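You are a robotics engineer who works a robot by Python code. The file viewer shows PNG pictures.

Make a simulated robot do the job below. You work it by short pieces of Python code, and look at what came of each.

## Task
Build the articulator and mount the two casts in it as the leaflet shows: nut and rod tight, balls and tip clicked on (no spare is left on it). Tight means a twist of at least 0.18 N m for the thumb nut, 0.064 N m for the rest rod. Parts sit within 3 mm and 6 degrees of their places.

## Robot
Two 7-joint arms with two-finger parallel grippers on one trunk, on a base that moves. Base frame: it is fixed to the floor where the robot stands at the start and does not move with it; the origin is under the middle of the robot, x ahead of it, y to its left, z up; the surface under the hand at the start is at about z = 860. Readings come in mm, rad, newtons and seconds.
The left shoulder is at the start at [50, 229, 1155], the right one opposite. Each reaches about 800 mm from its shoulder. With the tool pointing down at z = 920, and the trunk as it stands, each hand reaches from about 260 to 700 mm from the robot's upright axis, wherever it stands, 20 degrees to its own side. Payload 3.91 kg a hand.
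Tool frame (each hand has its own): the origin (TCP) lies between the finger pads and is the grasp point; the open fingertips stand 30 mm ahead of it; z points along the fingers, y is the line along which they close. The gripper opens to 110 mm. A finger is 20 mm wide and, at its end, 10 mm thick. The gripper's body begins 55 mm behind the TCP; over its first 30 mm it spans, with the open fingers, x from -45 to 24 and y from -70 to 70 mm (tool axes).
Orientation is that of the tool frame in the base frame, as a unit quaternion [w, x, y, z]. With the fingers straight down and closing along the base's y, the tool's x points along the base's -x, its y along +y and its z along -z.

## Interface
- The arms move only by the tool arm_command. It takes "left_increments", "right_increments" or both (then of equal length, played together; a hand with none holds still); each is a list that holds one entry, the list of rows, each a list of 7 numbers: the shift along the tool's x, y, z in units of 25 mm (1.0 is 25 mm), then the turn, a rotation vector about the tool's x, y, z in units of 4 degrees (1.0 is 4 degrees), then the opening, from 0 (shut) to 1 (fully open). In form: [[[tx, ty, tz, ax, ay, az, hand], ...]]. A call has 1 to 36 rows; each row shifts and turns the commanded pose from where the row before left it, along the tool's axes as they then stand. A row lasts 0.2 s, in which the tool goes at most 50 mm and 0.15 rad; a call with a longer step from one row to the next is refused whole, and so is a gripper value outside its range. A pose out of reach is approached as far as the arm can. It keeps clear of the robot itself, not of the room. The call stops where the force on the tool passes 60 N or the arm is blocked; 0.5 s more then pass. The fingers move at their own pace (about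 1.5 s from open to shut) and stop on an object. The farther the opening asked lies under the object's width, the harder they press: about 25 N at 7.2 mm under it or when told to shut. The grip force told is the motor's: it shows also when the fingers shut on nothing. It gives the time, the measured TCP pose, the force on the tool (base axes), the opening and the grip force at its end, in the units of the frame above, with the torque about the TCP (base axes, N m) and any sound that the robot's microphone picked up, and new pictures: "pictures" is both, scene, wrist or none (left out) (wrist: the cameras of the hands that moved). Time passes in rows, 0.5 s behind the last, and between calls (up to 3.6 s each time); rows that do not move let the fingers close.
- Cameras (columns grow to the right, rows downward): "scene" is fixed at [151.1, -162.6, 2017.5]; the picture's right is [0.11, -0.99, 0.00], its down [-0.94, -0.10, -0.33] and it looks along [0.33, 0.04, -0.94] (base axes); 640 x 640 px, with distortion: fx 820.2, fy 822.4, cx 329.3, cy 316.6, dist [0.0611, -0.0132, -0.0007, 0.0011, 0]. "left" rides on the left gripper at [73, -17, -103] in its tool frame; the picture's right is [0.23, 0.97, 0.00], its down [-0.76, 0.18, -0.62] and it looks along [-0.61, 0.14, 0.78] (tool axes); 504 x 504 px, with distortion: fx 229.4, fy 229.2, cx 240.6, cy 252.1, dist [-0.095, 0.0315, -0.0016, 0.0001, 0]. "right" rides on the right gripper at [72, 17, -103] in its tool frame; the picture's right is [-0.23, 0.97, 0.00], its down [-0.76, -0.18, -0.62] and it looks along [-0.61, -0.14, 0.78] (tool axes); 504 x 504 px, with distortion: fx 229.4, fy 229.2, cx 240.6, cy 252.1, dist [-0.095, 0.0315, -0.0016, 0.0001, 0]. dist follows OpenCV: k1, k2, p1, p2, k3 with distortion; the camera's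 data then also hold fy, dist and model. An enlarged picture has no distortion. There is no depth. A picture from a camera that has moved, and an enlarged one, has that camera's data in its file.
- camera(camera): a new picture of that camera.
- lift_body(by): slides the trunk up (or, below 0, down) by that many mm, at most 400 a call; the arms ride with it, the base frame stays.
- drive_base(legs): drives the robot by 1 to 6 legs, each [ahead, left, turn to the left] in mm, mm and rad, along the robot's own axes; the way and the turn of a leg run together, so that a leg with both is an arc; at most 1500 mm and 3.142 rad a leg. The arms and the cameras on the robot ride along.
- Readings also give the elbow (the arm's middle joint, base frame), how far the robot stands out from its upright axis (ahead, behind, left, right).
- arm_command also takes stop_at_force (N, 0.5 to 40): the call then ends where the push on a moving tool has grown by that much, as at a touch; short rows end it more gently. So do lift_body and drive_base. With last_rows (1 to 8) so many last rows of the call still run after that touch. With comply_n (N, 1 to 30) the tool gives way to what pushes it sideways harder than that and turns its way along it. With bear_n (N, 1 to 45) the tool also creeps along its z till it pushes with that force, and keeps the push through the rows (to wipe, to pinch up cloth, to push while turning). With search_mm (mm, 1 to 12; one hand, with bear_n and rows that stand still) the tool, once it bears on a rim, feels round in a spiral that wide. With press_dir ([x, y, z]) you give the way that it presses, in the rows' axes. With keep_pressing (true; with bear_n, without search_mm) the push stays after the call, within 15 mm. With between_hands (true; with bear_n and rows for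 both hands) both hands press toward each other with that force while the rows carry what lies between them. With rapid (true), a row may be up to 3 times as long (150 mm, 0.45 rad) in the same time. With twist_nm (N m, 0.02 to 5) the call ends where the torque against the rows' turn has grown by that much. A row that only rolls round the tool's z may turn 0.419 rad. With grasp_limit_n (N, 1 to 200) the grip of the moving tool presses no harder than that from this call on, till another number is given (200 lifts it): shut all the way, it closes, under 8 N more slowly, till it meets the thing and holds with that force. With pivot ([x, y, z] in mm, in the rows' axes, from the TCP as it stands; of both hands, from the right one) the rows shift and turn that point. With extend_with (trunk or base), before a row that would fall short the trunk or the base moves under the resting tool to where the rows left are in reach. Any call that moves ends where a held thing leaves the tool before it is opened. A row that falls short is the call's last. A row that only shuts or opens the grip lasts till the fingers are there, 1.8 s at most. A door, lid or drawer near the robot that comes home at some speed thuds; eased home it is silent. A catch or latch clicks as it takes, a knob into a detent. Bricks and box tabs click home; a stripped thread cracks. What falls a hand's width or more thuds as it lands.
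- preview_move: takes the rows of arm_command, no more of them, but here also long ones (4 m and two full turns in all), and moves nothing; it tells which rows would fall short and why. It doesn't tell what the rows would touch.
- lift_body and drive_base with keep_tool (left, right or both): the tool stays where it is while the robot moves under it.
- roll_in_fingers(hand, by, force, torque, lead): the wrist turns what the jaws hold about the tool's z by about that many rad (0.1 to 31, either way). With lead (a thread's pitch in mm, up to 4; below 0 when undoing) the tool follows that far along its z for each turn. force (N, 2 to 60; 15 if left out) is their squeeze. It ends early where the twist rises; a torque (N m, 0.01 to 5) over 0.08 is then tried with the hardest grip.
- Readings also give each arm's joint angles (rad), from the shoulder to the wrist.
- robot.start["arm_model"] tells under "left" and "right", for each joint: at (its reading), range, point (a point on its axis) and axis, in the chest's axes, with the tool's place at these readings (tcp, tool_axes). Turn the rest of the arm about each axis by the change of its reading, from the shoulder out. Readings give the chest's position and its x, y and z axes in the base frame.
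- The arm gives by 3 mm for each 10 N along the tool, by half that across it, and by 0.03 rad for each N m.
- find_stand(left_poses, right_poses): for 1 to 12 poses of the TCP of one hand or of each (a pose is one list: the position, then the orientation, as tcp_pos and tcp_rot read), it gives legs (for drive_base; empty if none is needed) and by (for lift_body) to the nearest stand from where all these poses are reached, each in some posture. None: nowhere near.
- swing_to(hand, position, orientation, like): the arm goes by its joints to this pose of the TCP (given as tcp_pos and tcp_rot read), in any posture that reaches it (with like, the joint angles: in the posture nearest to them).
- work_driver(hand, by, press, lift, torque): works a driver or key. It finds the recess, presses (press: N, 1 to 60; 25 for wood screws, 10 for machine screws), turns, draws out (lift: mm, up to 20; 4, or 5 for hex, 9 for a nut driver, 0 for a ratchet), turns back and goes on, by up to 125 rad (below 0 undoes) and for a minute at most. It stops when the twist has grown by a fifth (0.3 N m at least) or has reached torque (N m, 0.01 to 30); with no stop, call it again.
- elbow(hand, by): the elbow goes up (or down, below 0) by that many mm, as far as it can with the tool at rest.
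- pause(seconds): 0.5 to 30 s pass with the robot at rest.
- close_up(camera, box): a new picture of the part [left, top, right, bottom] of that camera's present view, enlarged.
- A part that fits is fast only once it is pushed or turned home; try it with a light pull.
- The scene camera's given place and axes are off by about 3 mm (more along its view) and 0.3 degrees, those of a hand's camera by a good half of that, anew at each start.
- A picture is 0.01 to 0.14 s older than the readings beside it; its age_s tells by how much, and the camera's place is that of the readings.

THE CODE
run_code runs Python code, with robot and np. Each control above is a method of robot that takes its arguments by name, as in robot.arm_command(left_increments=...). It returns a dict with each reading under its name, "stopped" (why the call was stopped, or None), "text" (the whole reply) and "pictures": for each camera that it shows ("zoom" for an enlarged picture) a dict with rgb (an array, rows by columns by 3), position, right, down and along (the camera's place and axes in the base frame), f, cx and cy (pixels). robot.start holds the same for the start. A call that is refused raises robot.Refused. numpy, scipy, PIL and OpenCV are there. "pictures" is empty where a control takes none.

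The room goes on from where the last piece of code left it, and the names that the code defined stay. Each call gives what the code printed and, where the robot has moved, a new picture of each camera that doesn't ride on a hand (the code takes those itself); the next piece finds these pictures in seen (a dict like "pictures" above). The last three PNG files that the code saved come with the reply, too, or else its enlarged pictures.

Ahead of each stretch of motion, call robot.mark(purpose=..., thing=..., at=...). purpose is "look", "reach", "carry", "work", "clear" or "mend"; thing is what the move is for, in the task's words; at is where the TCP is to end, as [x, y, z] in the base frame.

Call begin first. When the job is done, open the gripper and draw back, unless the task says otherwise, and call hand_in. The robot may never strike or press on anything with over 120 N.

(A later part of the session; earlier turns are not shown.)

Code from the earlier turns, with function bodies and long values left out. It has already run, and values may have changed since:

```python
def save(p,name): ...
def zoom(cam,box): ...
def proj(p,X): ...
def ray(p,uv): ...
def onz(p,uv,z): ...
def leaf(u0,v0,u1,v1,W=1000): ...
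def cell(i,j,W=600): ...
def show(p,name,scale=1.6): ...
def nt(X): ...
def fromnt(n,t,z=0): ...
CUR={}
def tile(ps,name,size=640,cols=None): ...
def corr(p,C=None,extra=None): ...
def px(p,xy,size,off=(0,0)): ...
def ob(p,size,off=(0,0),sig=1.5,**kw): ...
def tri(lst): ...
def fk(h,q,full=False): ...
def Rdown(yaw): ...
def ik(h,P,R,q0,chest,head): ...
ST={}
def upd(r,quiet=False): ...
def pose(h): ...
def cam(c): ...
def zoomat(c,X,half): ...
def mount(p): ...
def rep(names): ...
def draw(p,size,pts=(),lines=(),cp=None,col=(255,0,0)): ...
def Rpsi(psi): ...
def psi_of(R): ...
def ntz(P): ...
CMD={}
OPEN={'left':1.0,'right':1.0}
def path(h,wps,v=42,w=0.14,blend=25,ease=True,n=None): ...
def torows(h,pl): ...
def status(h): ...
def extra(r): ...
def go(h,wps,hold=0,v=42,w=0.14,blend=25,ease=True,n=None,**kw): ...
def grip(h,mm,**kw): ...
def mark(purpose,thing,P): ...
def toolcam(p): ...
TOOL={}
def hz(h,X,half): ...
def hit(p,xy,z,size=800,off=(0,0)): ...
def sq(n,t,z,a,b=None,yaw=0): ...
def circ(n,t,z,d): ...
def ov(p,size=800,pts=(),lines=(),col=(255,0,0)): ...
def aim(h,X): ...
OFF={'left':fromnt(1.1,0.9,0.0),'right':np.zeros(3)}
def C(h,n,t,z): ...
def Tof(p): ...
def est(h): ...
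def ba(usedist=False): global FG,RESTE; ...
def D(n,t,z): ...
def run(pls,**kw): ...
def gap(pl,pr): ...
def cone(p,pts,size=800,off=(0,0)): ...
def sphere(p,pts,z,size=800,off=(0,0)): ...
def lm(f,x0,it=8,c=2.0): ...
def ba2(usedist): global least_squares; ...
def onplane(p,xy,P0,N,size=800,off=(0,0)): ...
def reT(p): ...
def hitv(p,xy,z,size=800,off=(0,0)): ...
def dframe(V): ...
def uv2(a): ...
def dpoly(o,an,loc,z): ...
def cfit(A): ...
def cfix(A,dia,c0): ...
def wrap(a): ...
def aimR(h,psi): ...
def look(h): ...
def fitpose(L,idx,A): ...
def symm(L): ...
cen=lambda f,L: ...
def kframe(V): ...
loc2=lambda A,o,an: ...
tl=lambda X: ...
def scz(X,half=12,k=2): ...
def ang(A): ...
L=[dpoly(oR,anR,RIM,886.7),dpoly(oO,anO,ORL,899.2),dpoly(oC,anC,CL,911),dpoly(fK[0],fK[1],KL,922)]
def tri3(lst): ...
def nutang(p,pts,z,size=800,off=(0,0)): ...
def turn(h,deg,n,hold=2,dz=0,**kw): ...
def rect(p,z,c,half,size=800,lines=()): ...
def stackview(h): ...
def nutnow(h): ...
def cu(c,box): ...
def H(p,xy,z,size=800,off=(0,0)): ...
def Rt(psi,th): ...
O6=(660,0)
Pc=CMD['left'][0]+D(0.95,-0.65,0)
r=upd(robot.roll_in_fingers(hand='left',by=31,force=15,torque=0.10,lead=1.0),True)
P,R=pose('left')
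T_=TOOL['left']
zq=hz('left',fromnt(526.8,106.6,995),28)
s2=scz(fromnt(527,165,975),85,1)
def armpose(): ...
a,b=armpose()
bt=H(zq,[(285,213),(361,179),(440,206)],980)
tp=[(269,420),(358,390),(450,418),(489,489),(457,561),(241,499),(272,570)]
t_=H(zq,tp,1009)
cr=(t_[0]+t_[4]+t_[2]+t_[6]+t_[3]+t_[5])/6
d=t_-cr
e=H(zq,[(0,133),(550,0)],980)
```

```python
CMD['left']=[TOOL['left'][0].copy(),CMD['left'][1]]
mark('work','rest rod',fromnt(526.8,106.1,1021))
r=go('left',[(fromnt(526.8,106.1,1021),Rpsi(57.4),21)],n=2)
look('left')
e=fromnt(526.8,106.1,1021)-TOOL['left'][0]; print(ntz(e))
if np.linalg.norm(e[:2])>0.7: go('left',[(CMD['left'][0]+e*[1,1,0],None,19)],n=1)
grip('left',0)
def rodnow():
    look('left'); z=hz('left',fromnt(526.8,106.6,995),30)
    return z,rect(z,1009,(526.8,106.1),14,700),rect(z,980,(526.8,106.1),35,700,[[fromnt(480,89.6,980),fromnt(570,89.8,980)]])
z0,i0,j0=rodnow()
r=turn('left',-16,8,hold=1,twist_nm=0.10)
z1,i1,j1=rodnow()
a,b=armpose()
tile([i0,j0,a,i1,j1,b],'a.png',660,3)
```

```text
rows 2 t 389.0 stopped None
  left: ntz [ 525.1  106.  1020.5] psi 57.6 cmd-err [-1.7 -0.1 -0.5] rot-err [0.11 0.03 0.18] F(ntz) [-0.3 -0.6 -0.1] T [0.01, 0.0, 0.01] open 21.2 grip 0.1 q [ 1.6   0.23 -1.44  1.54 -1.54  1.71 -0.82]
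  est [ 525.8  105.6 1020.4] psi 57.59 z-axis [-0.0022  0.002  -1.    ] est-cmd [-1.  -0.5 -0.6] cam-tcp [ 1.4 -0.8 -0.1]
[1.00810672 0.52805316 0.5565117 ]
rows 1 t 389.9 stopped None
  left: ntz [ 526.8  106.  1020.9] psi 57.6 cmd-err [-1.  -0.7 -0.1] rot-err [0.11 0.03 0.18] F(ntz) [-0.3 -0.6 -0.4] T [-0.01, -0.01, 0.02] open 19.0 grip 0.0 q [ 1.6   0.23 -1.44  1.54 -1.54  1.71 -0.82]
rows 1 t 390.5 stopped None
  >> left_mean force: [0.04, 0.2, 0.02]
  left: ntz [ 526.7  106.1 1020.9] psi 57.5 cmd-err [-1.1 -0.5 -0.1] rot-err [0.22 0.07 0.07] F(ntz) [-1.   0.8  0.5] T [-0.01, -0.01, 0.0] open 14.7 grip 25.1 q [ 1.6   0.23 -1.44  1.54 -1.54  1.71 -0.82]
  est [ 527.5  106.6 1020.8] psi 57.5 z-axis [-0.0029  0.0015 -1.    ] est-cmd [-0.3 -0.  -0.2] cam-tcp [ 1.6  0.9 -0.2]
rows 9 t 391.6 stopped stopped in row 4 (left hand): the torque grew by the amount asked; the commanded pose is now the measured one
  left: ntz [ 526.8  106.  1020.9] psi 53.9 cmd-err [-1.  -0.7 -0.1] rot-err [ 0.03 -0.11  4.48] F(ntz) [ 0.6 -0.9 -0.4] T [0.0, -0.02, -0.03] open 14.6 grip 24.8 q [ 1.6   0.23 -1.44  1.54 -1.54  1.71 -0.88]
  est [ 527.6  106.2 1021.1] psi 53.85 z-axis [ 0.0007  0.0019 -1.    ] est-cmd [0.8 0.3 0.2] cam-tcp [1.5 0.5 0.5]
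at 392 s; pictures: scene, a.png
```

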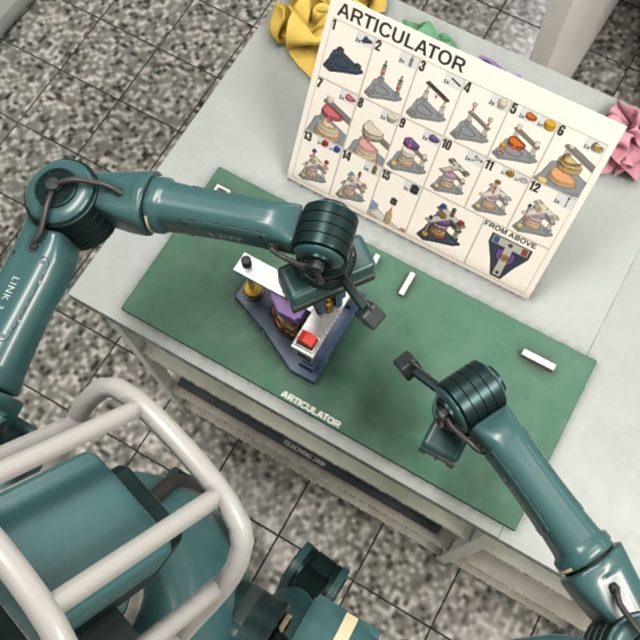

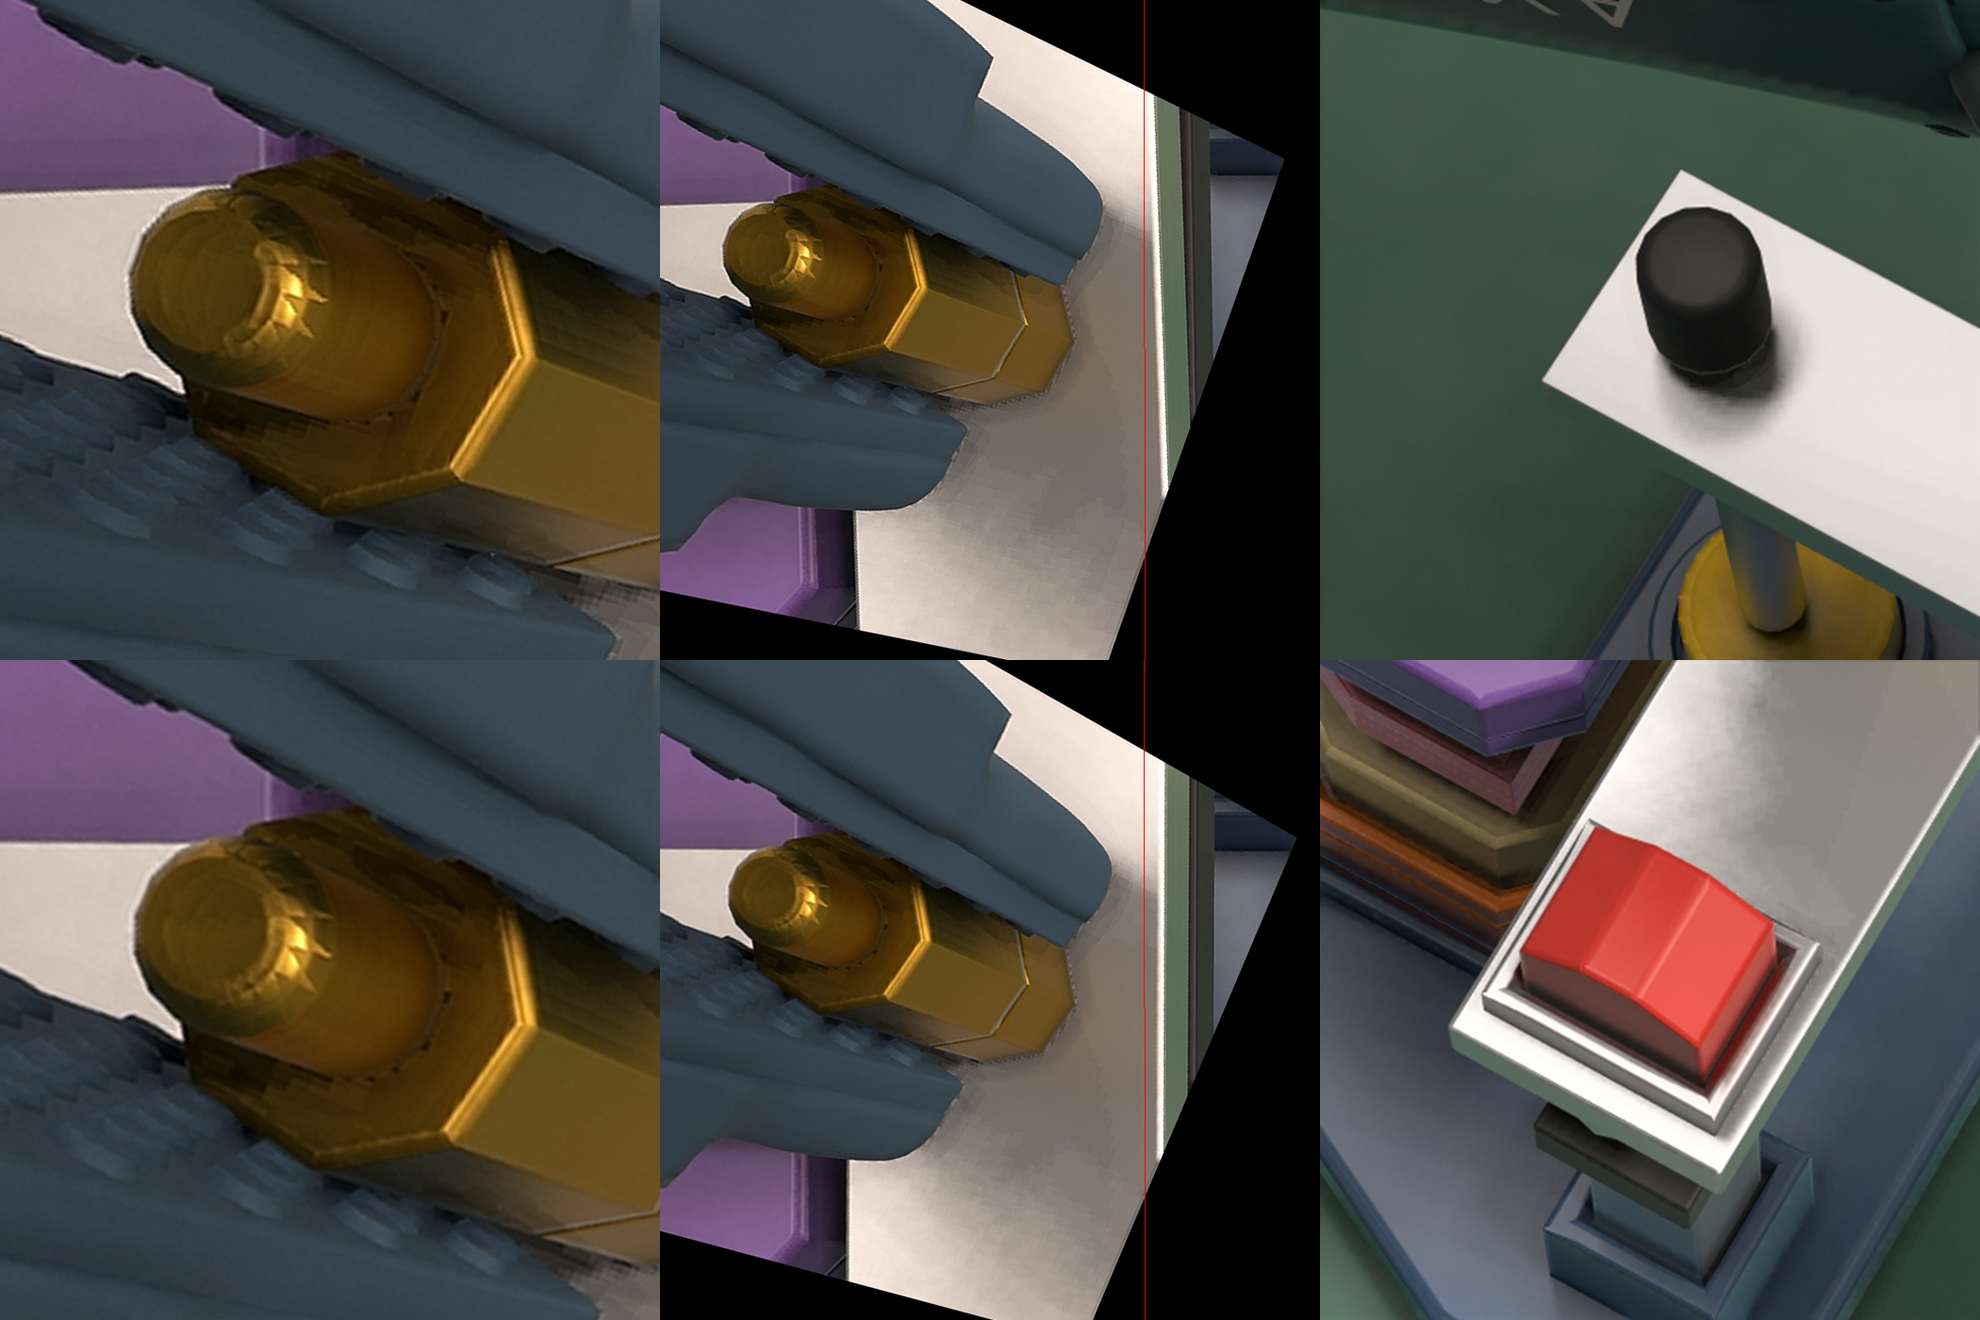

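```python
print(H(a,[(360,170),(222,380)],978.3,660).mean(0))
look('right')
zt=hz('right',fromnt(466.5,-111.5,878),22); s6=scz(fromnt(466.5,-111.5,878),10,1.5)
tile([zt,s6,CUR['right']],'a.png',660)
```

```text
[528.16 247.82]
  est [ 465.4 -111.8  950.8] psi -89.81 z-axis [ 0.0012 -0.0039 -1.    ] est-cmd [-0.1  0.9  0.5] cam-tcp [ 1.2 -0.8  1.1]
at 392 s; pictures: a.png
```

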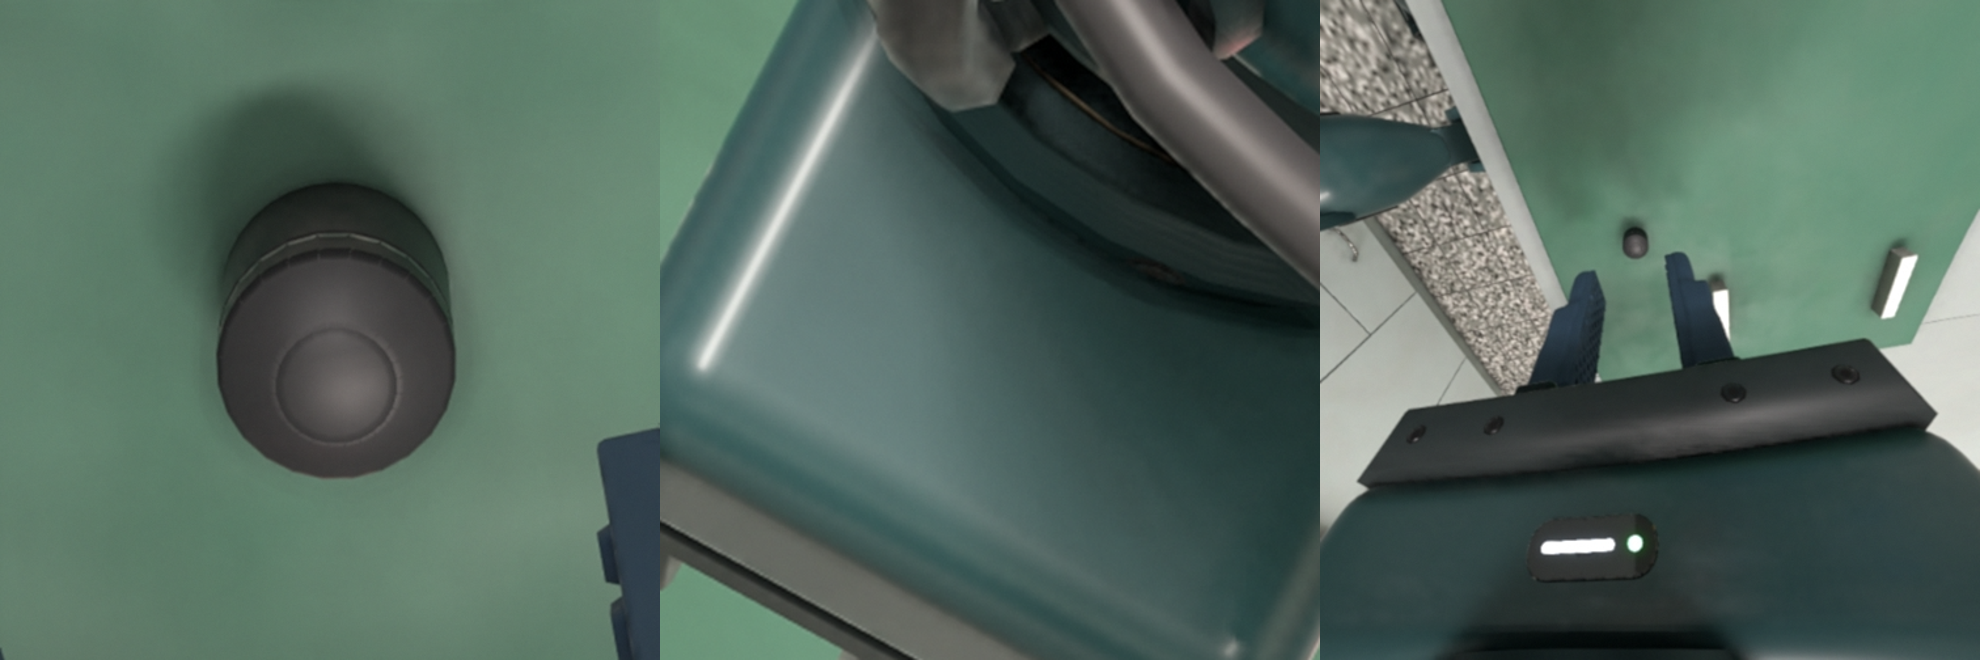

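```python
cb=H(zt,(336,286),870.3,660)[0]; print(cb,H(zt,[(224,286),(448,286),(336,182)],870.3,660))
for z in (882,884,886,888): print(z,H(zt,[(336,366),(337,387)],z,660).tolist(),np.linalg.norm(np.diff(H(zt,[(217,366),(456,366)],z,660),axis=0)).round(1))
```

```text
[ 466.73 -110.69] [[ 459.11 -108.95]
 [ 474.35 -112.43]
 [ 468.34 -103.6 ]]
882 [[466.51, -111.5], [466.25, -112.95]] 15.9
884 [[466.69, -110.67], [466.43, -112.1]] 15.7
886 [[466.87, -109.83], [466.62, -111.25]] 15.5
888 [[467.06, -109.0], [466.81, -110.4]] 15.3
at 392 s; pictures: none, as the robot has not moved
```

```python
mark('clear','rest rod',fromnt(455,335,1075))
grip('left',28)
Pc=CMD['left'][0]
pl=path('left',[(Pc+[0,0,58],None,28),(fromnt(455,335,1080),None,28)],blend=22)
G=aim('right',fromnt(466.7,-110.7,903.7))
pr=path('right',[(G+[0,0,14],None,27)],v=10)
mark('reach','tip',fromnt(466.7,-110.7,903.7))
r=run({'left':pl,'right':pr})
look('right'); T_=TOOL['right']
zt=hz('right',fromnt(466.7,-110.7,878),22)
s2=scz(fromnt(527,165,975),90,1)
tile([ov(zt,800,pts=[T_[0]+T_[1][:,2]*(T_[0][2]-z) for z in (884,870.3)]),ov(s2,800,lines=L,pts=[fromnt(526.3,234.5,1000),fromnt(526.5,164,994),fromnt(526.5,105.5,1016)])],'a.png',800)
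```

```text
rows 1 t 392.1 stopped None
  >> left_mean force: [0.34, 0.04, -0.12]
  left: ntz [ 526.8  106.  1020.9] psi 53.9 cmd-err [0. 0. 0.] rot-err [0. 0. 0.] F(ntz) [-0.2 -0.6  0.1] T [0.0, 0.01, 0.0] open 27.4 grip 0.0 q [ 1.6   0.23 -1.44  1.54 -1.54  1.71 -0.88]
rows 9 t 394.4 stopped None
  left: ntz [ 455.8  335.5 1081.4] psi 53.9 cmd-err [0.8 0.5 1.4] rot-err [-0.14  0.08 -0.  ] F(ntz) [-0.7  0.4  0.9] T [0.03, -0.04, 0.01] open 27.4 grip 0.0 q [ 1.78  1.   -1.42  2.06 -1.31  1.8  -1.09]
  right: ntz [ 466.  -109.6  918.5] psi -89.8 cmd-err [-0.8  2.   1.3] rot-err [-0.32  0.07  0.24] F(ntz) [-0.6 -0.2  0.1] T [-0.02, -0.03, -0.03] open 27.1 grip 0.1 q [ 1.37  0.98 -1.5   2.07 -1.72  1.54 -0.49]
  est [ 465.7 -110.1  919.1] psi -89.81 z-axis [ 0.0015 -0.0041 -1.    ] est-cmd [-1.1  1.5  1.9] cam-tcp [-0.6 -1.1  1.2]
at 394 s; pictures: scene, a.png
```

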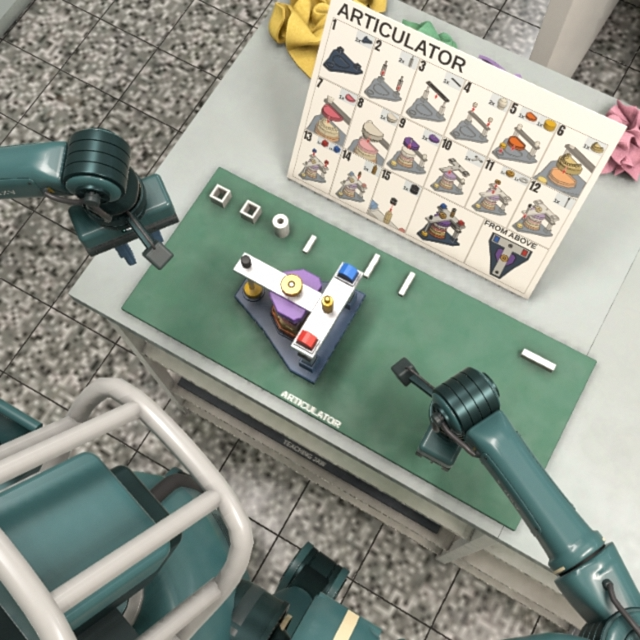

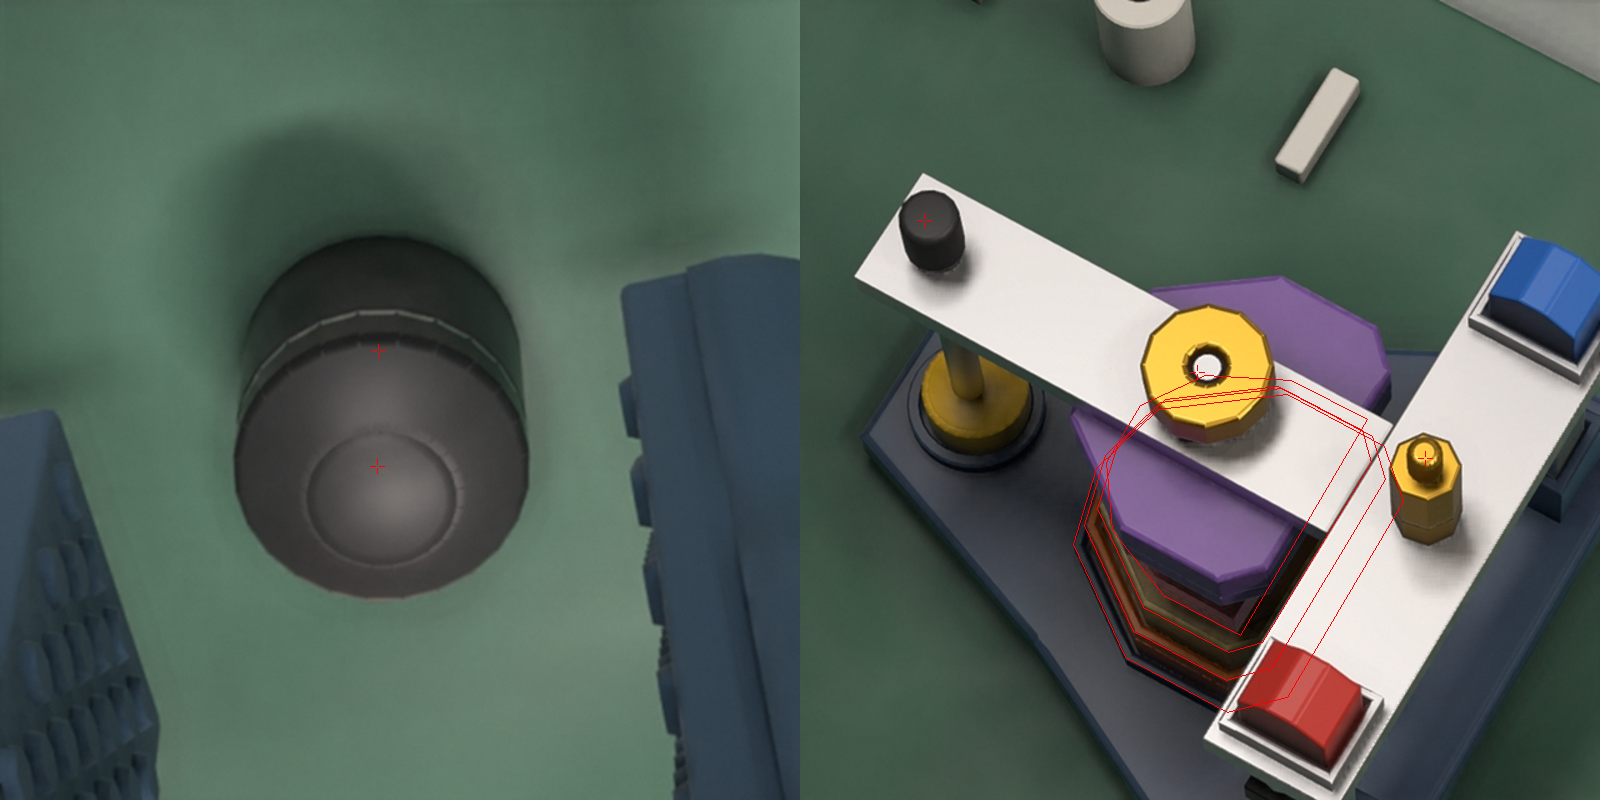

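```python
ct=H(zt,(381,466),884)[0]; print(ct)
G=aim('right',fromnt(ct[0],ct[1],903.8)); dd=G-fromnt(ct[0],ct[1],903.8)
r=go('right',[(G,None,24)],v=8,stop_at_force=6)
if not r['stopped']:
    grip('right',0)
    look('right'); Tg=TOOL['right']; zg=hz('right',fromnt(466.7,-110.7,878),22)
    mark('carry','tip',fromnt(526.6,105,1042.5))
    r=go('right',[(G+[0,0,70],None,0),(fromnt(505,20,1085)+dd,None,0),(fromnt(526.6,105,1087)+dd,None,0),(fromnt(526.6,105,1063)+dd,None,0)],blend=45,hold=1)
look('right'); T_=TOOL['right']
zt=hz('right',fromnt(526.6,105,1015),24)
s2=scz(fromnt(526.6,105,1015),12,1.3)
tile([ov(zg,800,pts=[Tg[0]+Tg[1][:,2]*(Tg[0][2]-z) for z in (884,870.3)]),ov(zt,800,pts=[T_[0]+T_[1][:,2]*(T_[0][2]-z) for z in (1017.7,1009,980)]),s2],'a.png',660)
```

```text
[ 465.97 -110.26]
rows 4 t 395.7 stopped None
  right: ntz [ 466.9 -111.6  902.4] psi -89.8 cmd-err [-0.1  0.2  0.5] rot-err [-0.32  0.07  0.24] F(ntz) [-0.4 -1.4 -0.5] T [-0.03, 0.02, 0.02] open 23.8 grip 0.1 q [ 1.34  0.97 -1.51  2.06 -1.75  1.52 -0.49]
rows 1 t 396.2 stopped None
  >> right_mean force: [0.32, 0.02, 0.32]
  right: ntz [ 467.  -111.4  902.3] psi -89.8 cmd-err [-0.1  0.3  0.4] rot-err [-0.32  0.07  0.24] F(ntz) [-0.3  0.1  0.1] T [-0.03, -0.02, -0.01] open 15.2 grip 24.7 q [ 1.34  0.97 -1.51  2.06 -1.75  1.52 -0.49]
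  est [ 467.1 -111.7  903. ] psi -89.83 z-axis [ 0.0027 -0.0054 -1.    ] est-cmd [0.1 0.  1.1] cam-tcp [ 0.3 -0.6  1.3]
rows 11 t 398.6 stopped None
  right: ntz [ 525.4  105.6 1060.9] psi -89.8 cmd-err [-2.3  2.1 -0.2] rot-err [-0.25 -0.03  0.24] F(ntz) [ 0.1 -0.3  0.3] T [0.01, 0.0, 0.04] open 15.1 grip 25.4 q [ 1.71  0.23 -1.45  1.52 -1.44  1.74 -0.28]
  est [ 525.3  105.9 1061.3] psi -89.82 z-axis [ 0.002 -0.004 -1.   ] est-cmd [-2.3  2.4  0.2] cam-tcp [-0.1  0.7  0.9]
at 399 s; pictures: scene, a.png
```

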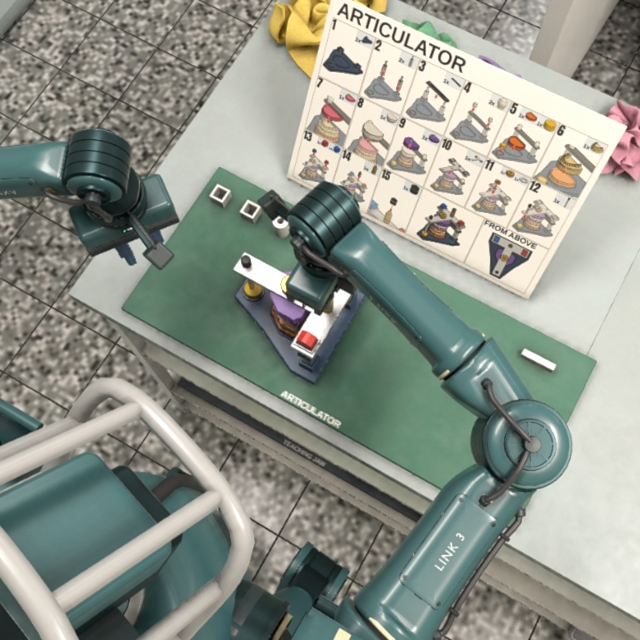

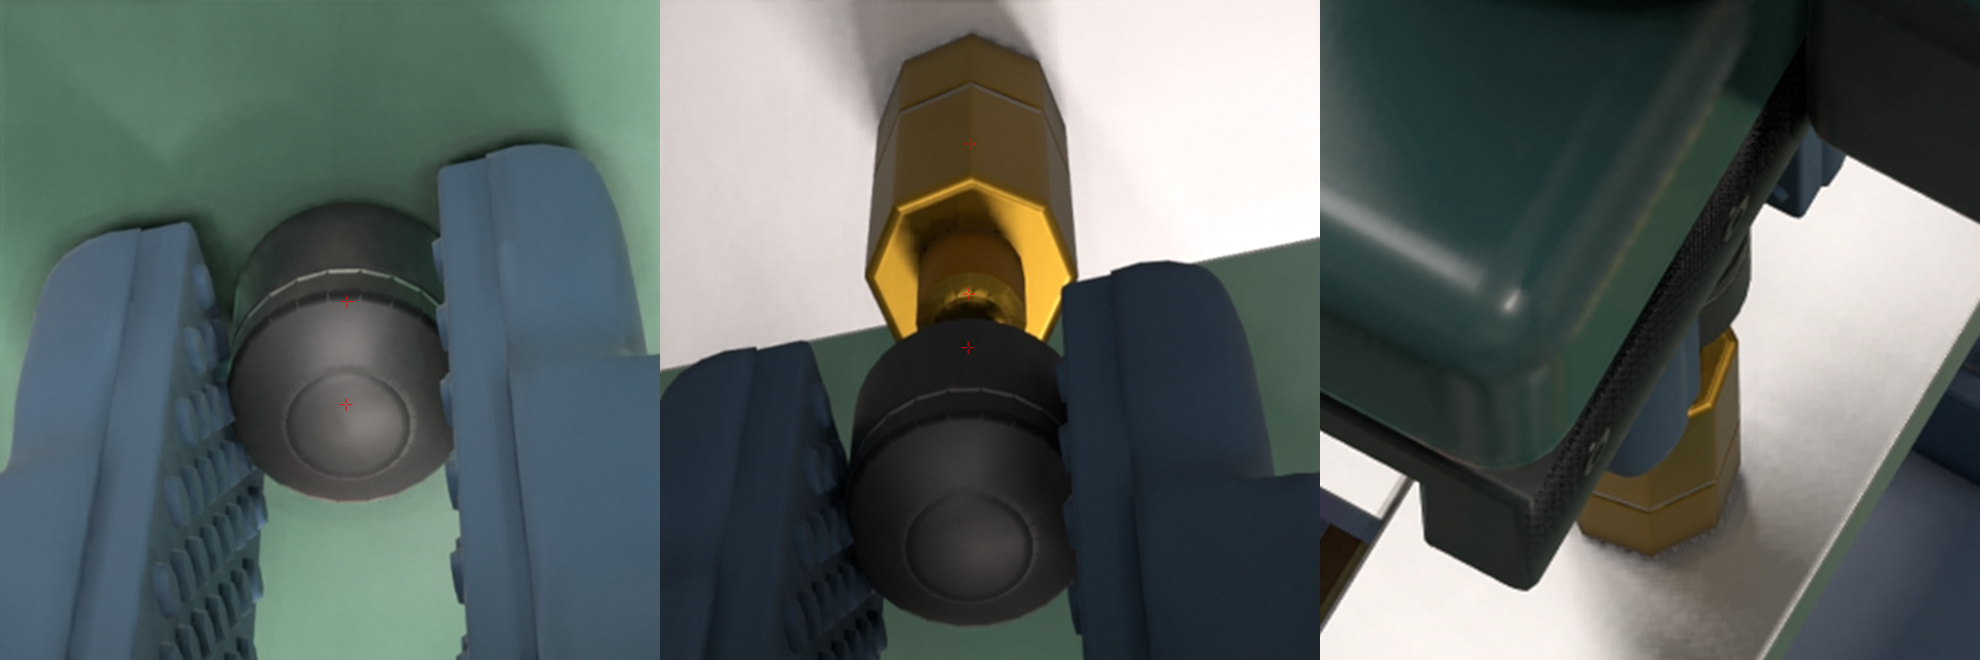

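```python
for z in (1007,1009,1011):
    a=H(zt,[(972,178),(1050,207),(1079,277),(866,273),(896,206)],z,660,O6); b=H(zt,[(972,32),(1039,62),(904,61)],z-29,660,O6)
    print(z,((a[2]+a[3])/2).round(2),np.linalg.norm(a[2]-a[3]).round(2),(a[[0,1,4]]-b).mean(0).round(2))
print('rear edge',H(zt,[(662,369),(1318,238)],980,660,O6))
zs=T_[0][2]-(Tg[0][2]-884)
print('tip',H(zg,(345,397),884,660)-nt(Tg[0]),H(zt,(968,520),zs,660,O6),nt(T_[0]))
```

```text
1007 [525.86 106.18] 16.06 [-0.02 -0.33]
1009 [526.07 107.1 ] 15.87 [ 0.01 -0.19]
1011 [526.27 108.01] 15.65 [ 0.03 -0.06]
rear edge [[493.46  91.22]
 [553.31  90.48]]
tip [[0.10072981 0.47329829]] [[525.54 106.26]] [525.33076607 105.88892681]
at 399 s; pictures: none, as the robot has not moved
```

```python
Pc=CMD['right'][0]+D(0.5,0.4,0)
r=go('right',[(Pc+[0,0,-5],None,0),(Pc+[0,0,-25],None,0)],v=2.8,blend=1,ease=False,stop_at_force=4)
look('right'); T_=TOOL['right']; print('bottom',T_[0][2]-(Tg[0][2]-870.3))
zt=hz('right',fromnt(526.6,105,1008),24)
tile([ov(zt,800,pts=[T_[0]+T_[1][:,2]*(T_[0][2]-z) for z in (1009,980)])],'a.png',800)
```

```text
rows 9 t 400.5 stopped stopped in row 7 (right hand): the force on the tool changed by as much as was asked; the commanded pose now lies on the row's line, as far along as the tool got
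  right: ntz [ 526.8  106.1 1047.1] psi -89.8 cmd-err [-1.4  2.2 -0.3] rot-err [-0.32  0.07  0.24] F(ntz) [-0.2  0.6 -0.8] T [-0.02, -0.02, -0.01] open 15.1 grip 24.9 q [ 1.69  0.24 -1.46  1.53 -1.46  1.71 -0.27]
  est [ 526.2  105.9 1047.5] psi -89.81 z-axis [ 0.0011 -0.0054 -1.    ] est-cmd [-1.9  2.   0.1] cam-tcp [-1.1 -0.3  0.9]
bottom 1014.8660941311365
at 401 s; pictures: scene, a.png
```

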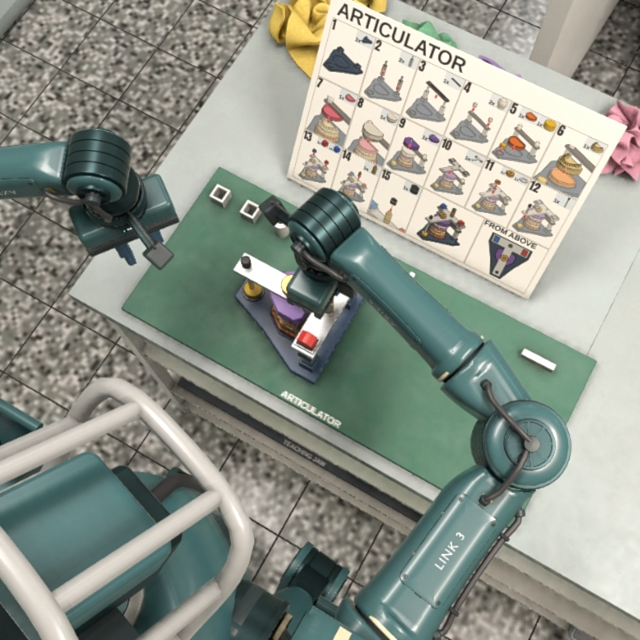

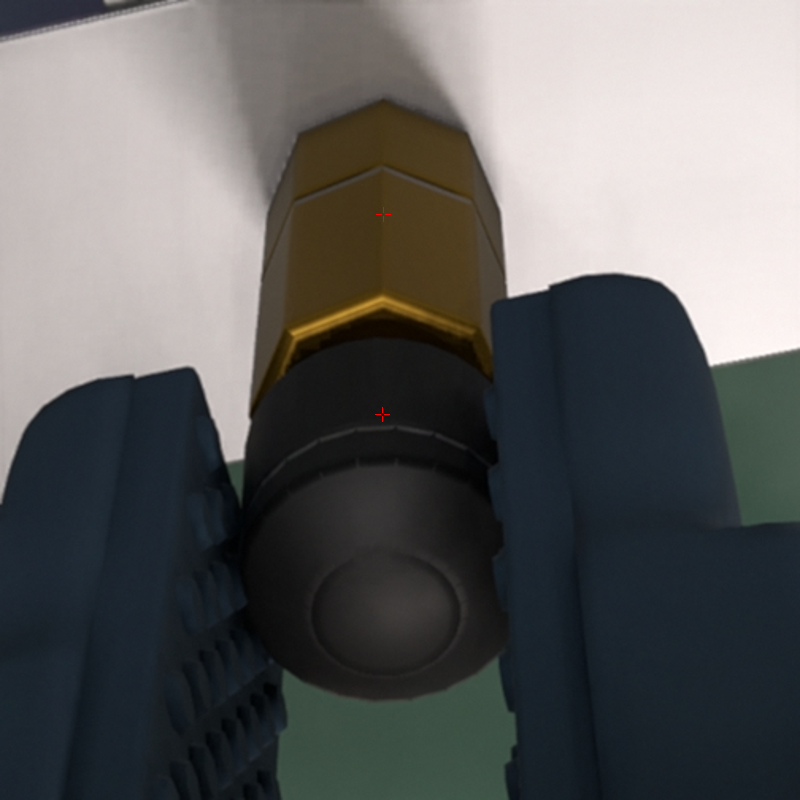

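```python
mark('work','tip',fromnt(526.2,105.9,1041))
Pc=CMD['right'][0]
r=go('right',[(Pc+[0,0,-14],None,0)],v=2,ease=False,stop_at_force=20)
look('right'); T_=TOOL['right']; print('bottom',T_[0][2]-(Tg[0][2]-870.3))
zt=hz('right',fromnt(526.6,105,1008),24)
tile([ov(zt,800,pts=[T_[0]+T_[1][:,2]*(T_[0][2]-z) for z in (1009,980)])],'a.png',800)
```

```text
rows 7 t 402.2 stopped None
  >> heard: snap
  right: ntz [ 525.9  105.9 1041.2] psi -89.9 cmd-err [-2.3  2.   7.8] rot-err [-0.32 -0.35  0.09] F(ntz) [-0.7 -0.2 15.8] T [-0.04, 0.05, -0.03] open 15.1 grip 24.8 q [ 1.68  0.24 -1.47  1.53 -1.48  1.7  -0.27]
  est [ 526.2  105.6 1042.2] psi -89.86 z-axis [ 0.0067 -0.0018 -1.    ] est-cmd [-2.   1.7  8.8] cam-tcp [ 0.6 -0.6  1.9]
bottom 1009.4882051909857
at 402 s; pictures: scene, a.png
```

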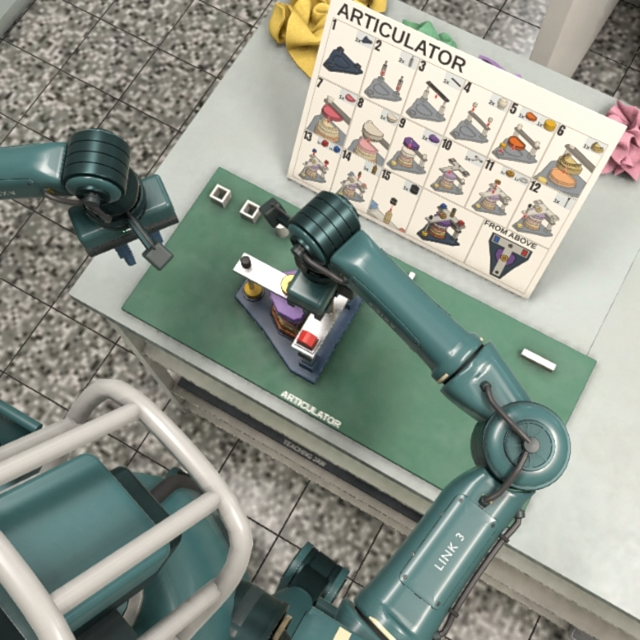

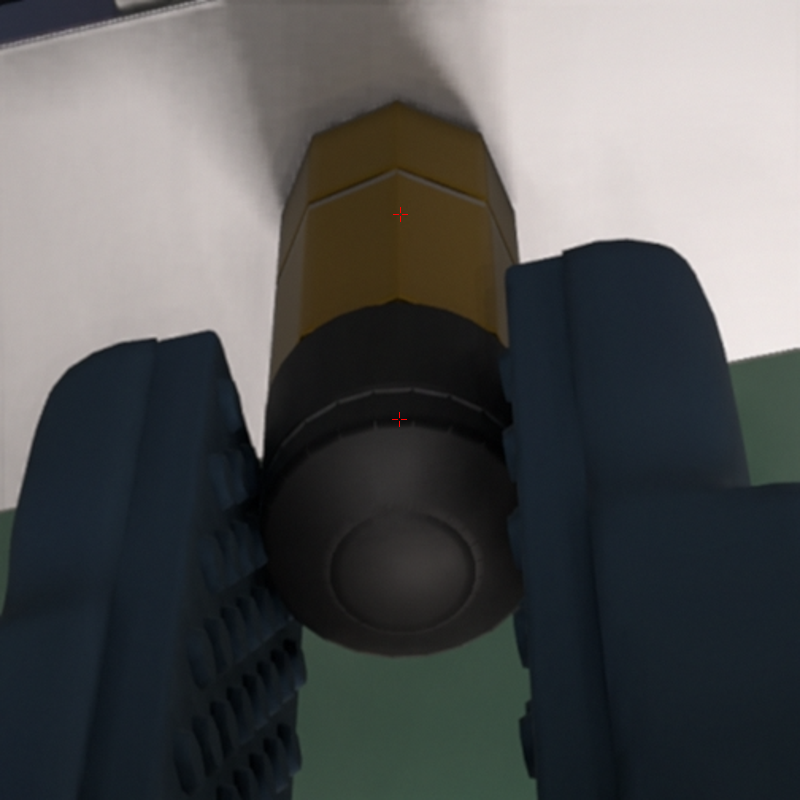

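```python
mark('clear','tip',fromnt(520,-40,1085))
Pc=CMD['right'][0]
r=go('right',[(Pc+[0,0,6],None,0)],n=2)
grip('right',30)
Pc=CMD['right'][0]
r=go('right',[(Pc+[0,0,48],None,30),(fromnt(520,-40,1085),None,30)],blend=22,hold=1)
look('right')
s2=scz(fromnt(527,165,965),95,1)
tile([s2,CUR['right']],'a.png',950)
```

```text
rows 2 t 402.8 stopped None
  right: ntz [ 526.1  106.  1041.3] psi -89.8 cmd-err [-2.1  2.1  1.9] rot-err [-0.22 -0.28  0.24] F(ntz) [-0.5  0.9  3.7] T [-0.02, 0.05, 0.01] open 15.1 grip 24.6 q [ 1.68  0.24 -1.47  1.53 -1.47  1.7  -0.28]
rows 1 t 403.4 stopped None
  >> right_mean force: [-0.11, 0.42, 0.81]
  right: ntz [ 527.1  106.4 1039.1] psi -89.8 cmd-err [-1.1  2.5 -0.3] rot-err [-0.38 -0.25  0.24] F(ntz) [-0.5 -0.3  0.7] T [0.0, -0.04, 0.01] open 29.9 grip 0.0 q [ 1.68  0.24 -1.47  1.53 -1.48  1.7  -0.27]
rows 7 t 405.1 stopped None
  right: ntz [ 518.9  -38.  1086.4] psi -89.8 cmd-err [-1.1  2.   1.4] rot-err [-0.22 -0.28  0.24] F(ntz) [ 0.3 -0.3 -0.4] T [-0.02, 0.03, 0.04] open 29.9 grip 0.0 q [ 1.78  0.65 -1.45  1.76 -1.36  1.78 -0.44]
  est [ 518.8  -37.5 1087.1] psi -89.76 z-axis [ 0.0044 -0.0015 -1.    ] est-cmd [-1.2  2.5  2.1] cam-tcp [-0.3  1.1  1.3]
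at 405 s; pictures: scene, a.png
```

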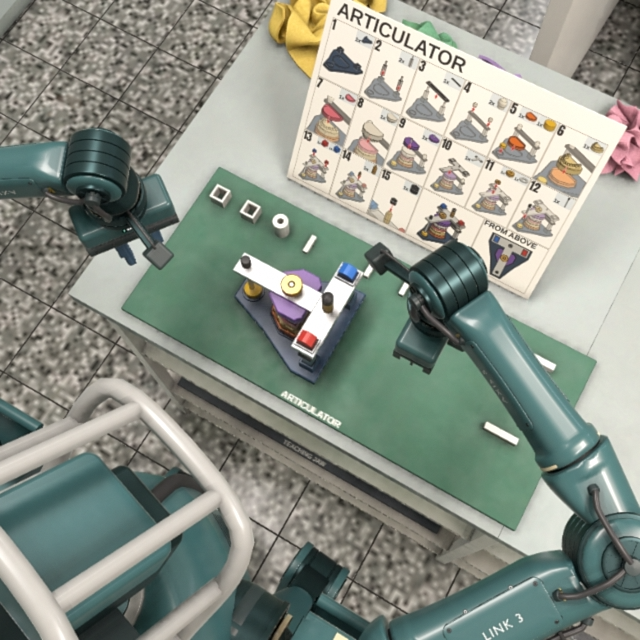

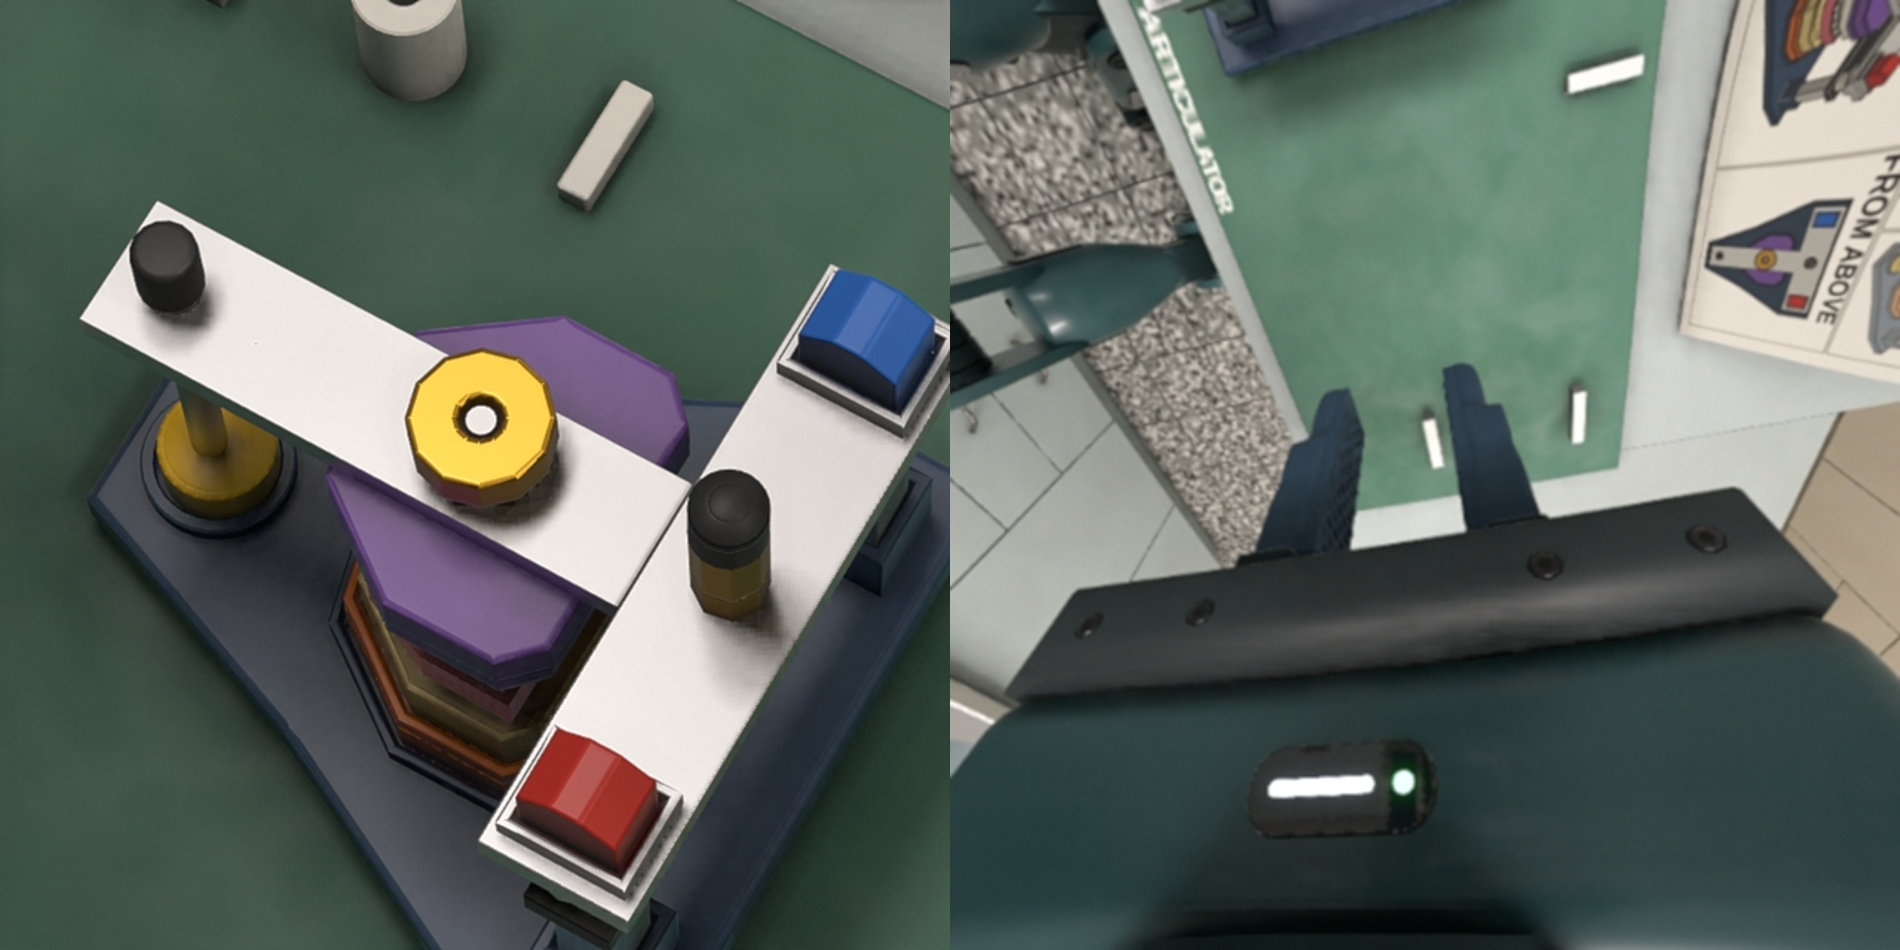

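```python
q1=scz(fromnt(526,238,940),40,1); q2=scz(fromnt(503,150,925),22,1); q3=scz(fromnt(470,105,945),22,1); q4=scz(fromnt(582,100,945),36,1)
tile([q1,ov(q2,800,lines=L),q3,q4],'a.png',800,2)
```

```text
at 405 s; pictures: a.png
```

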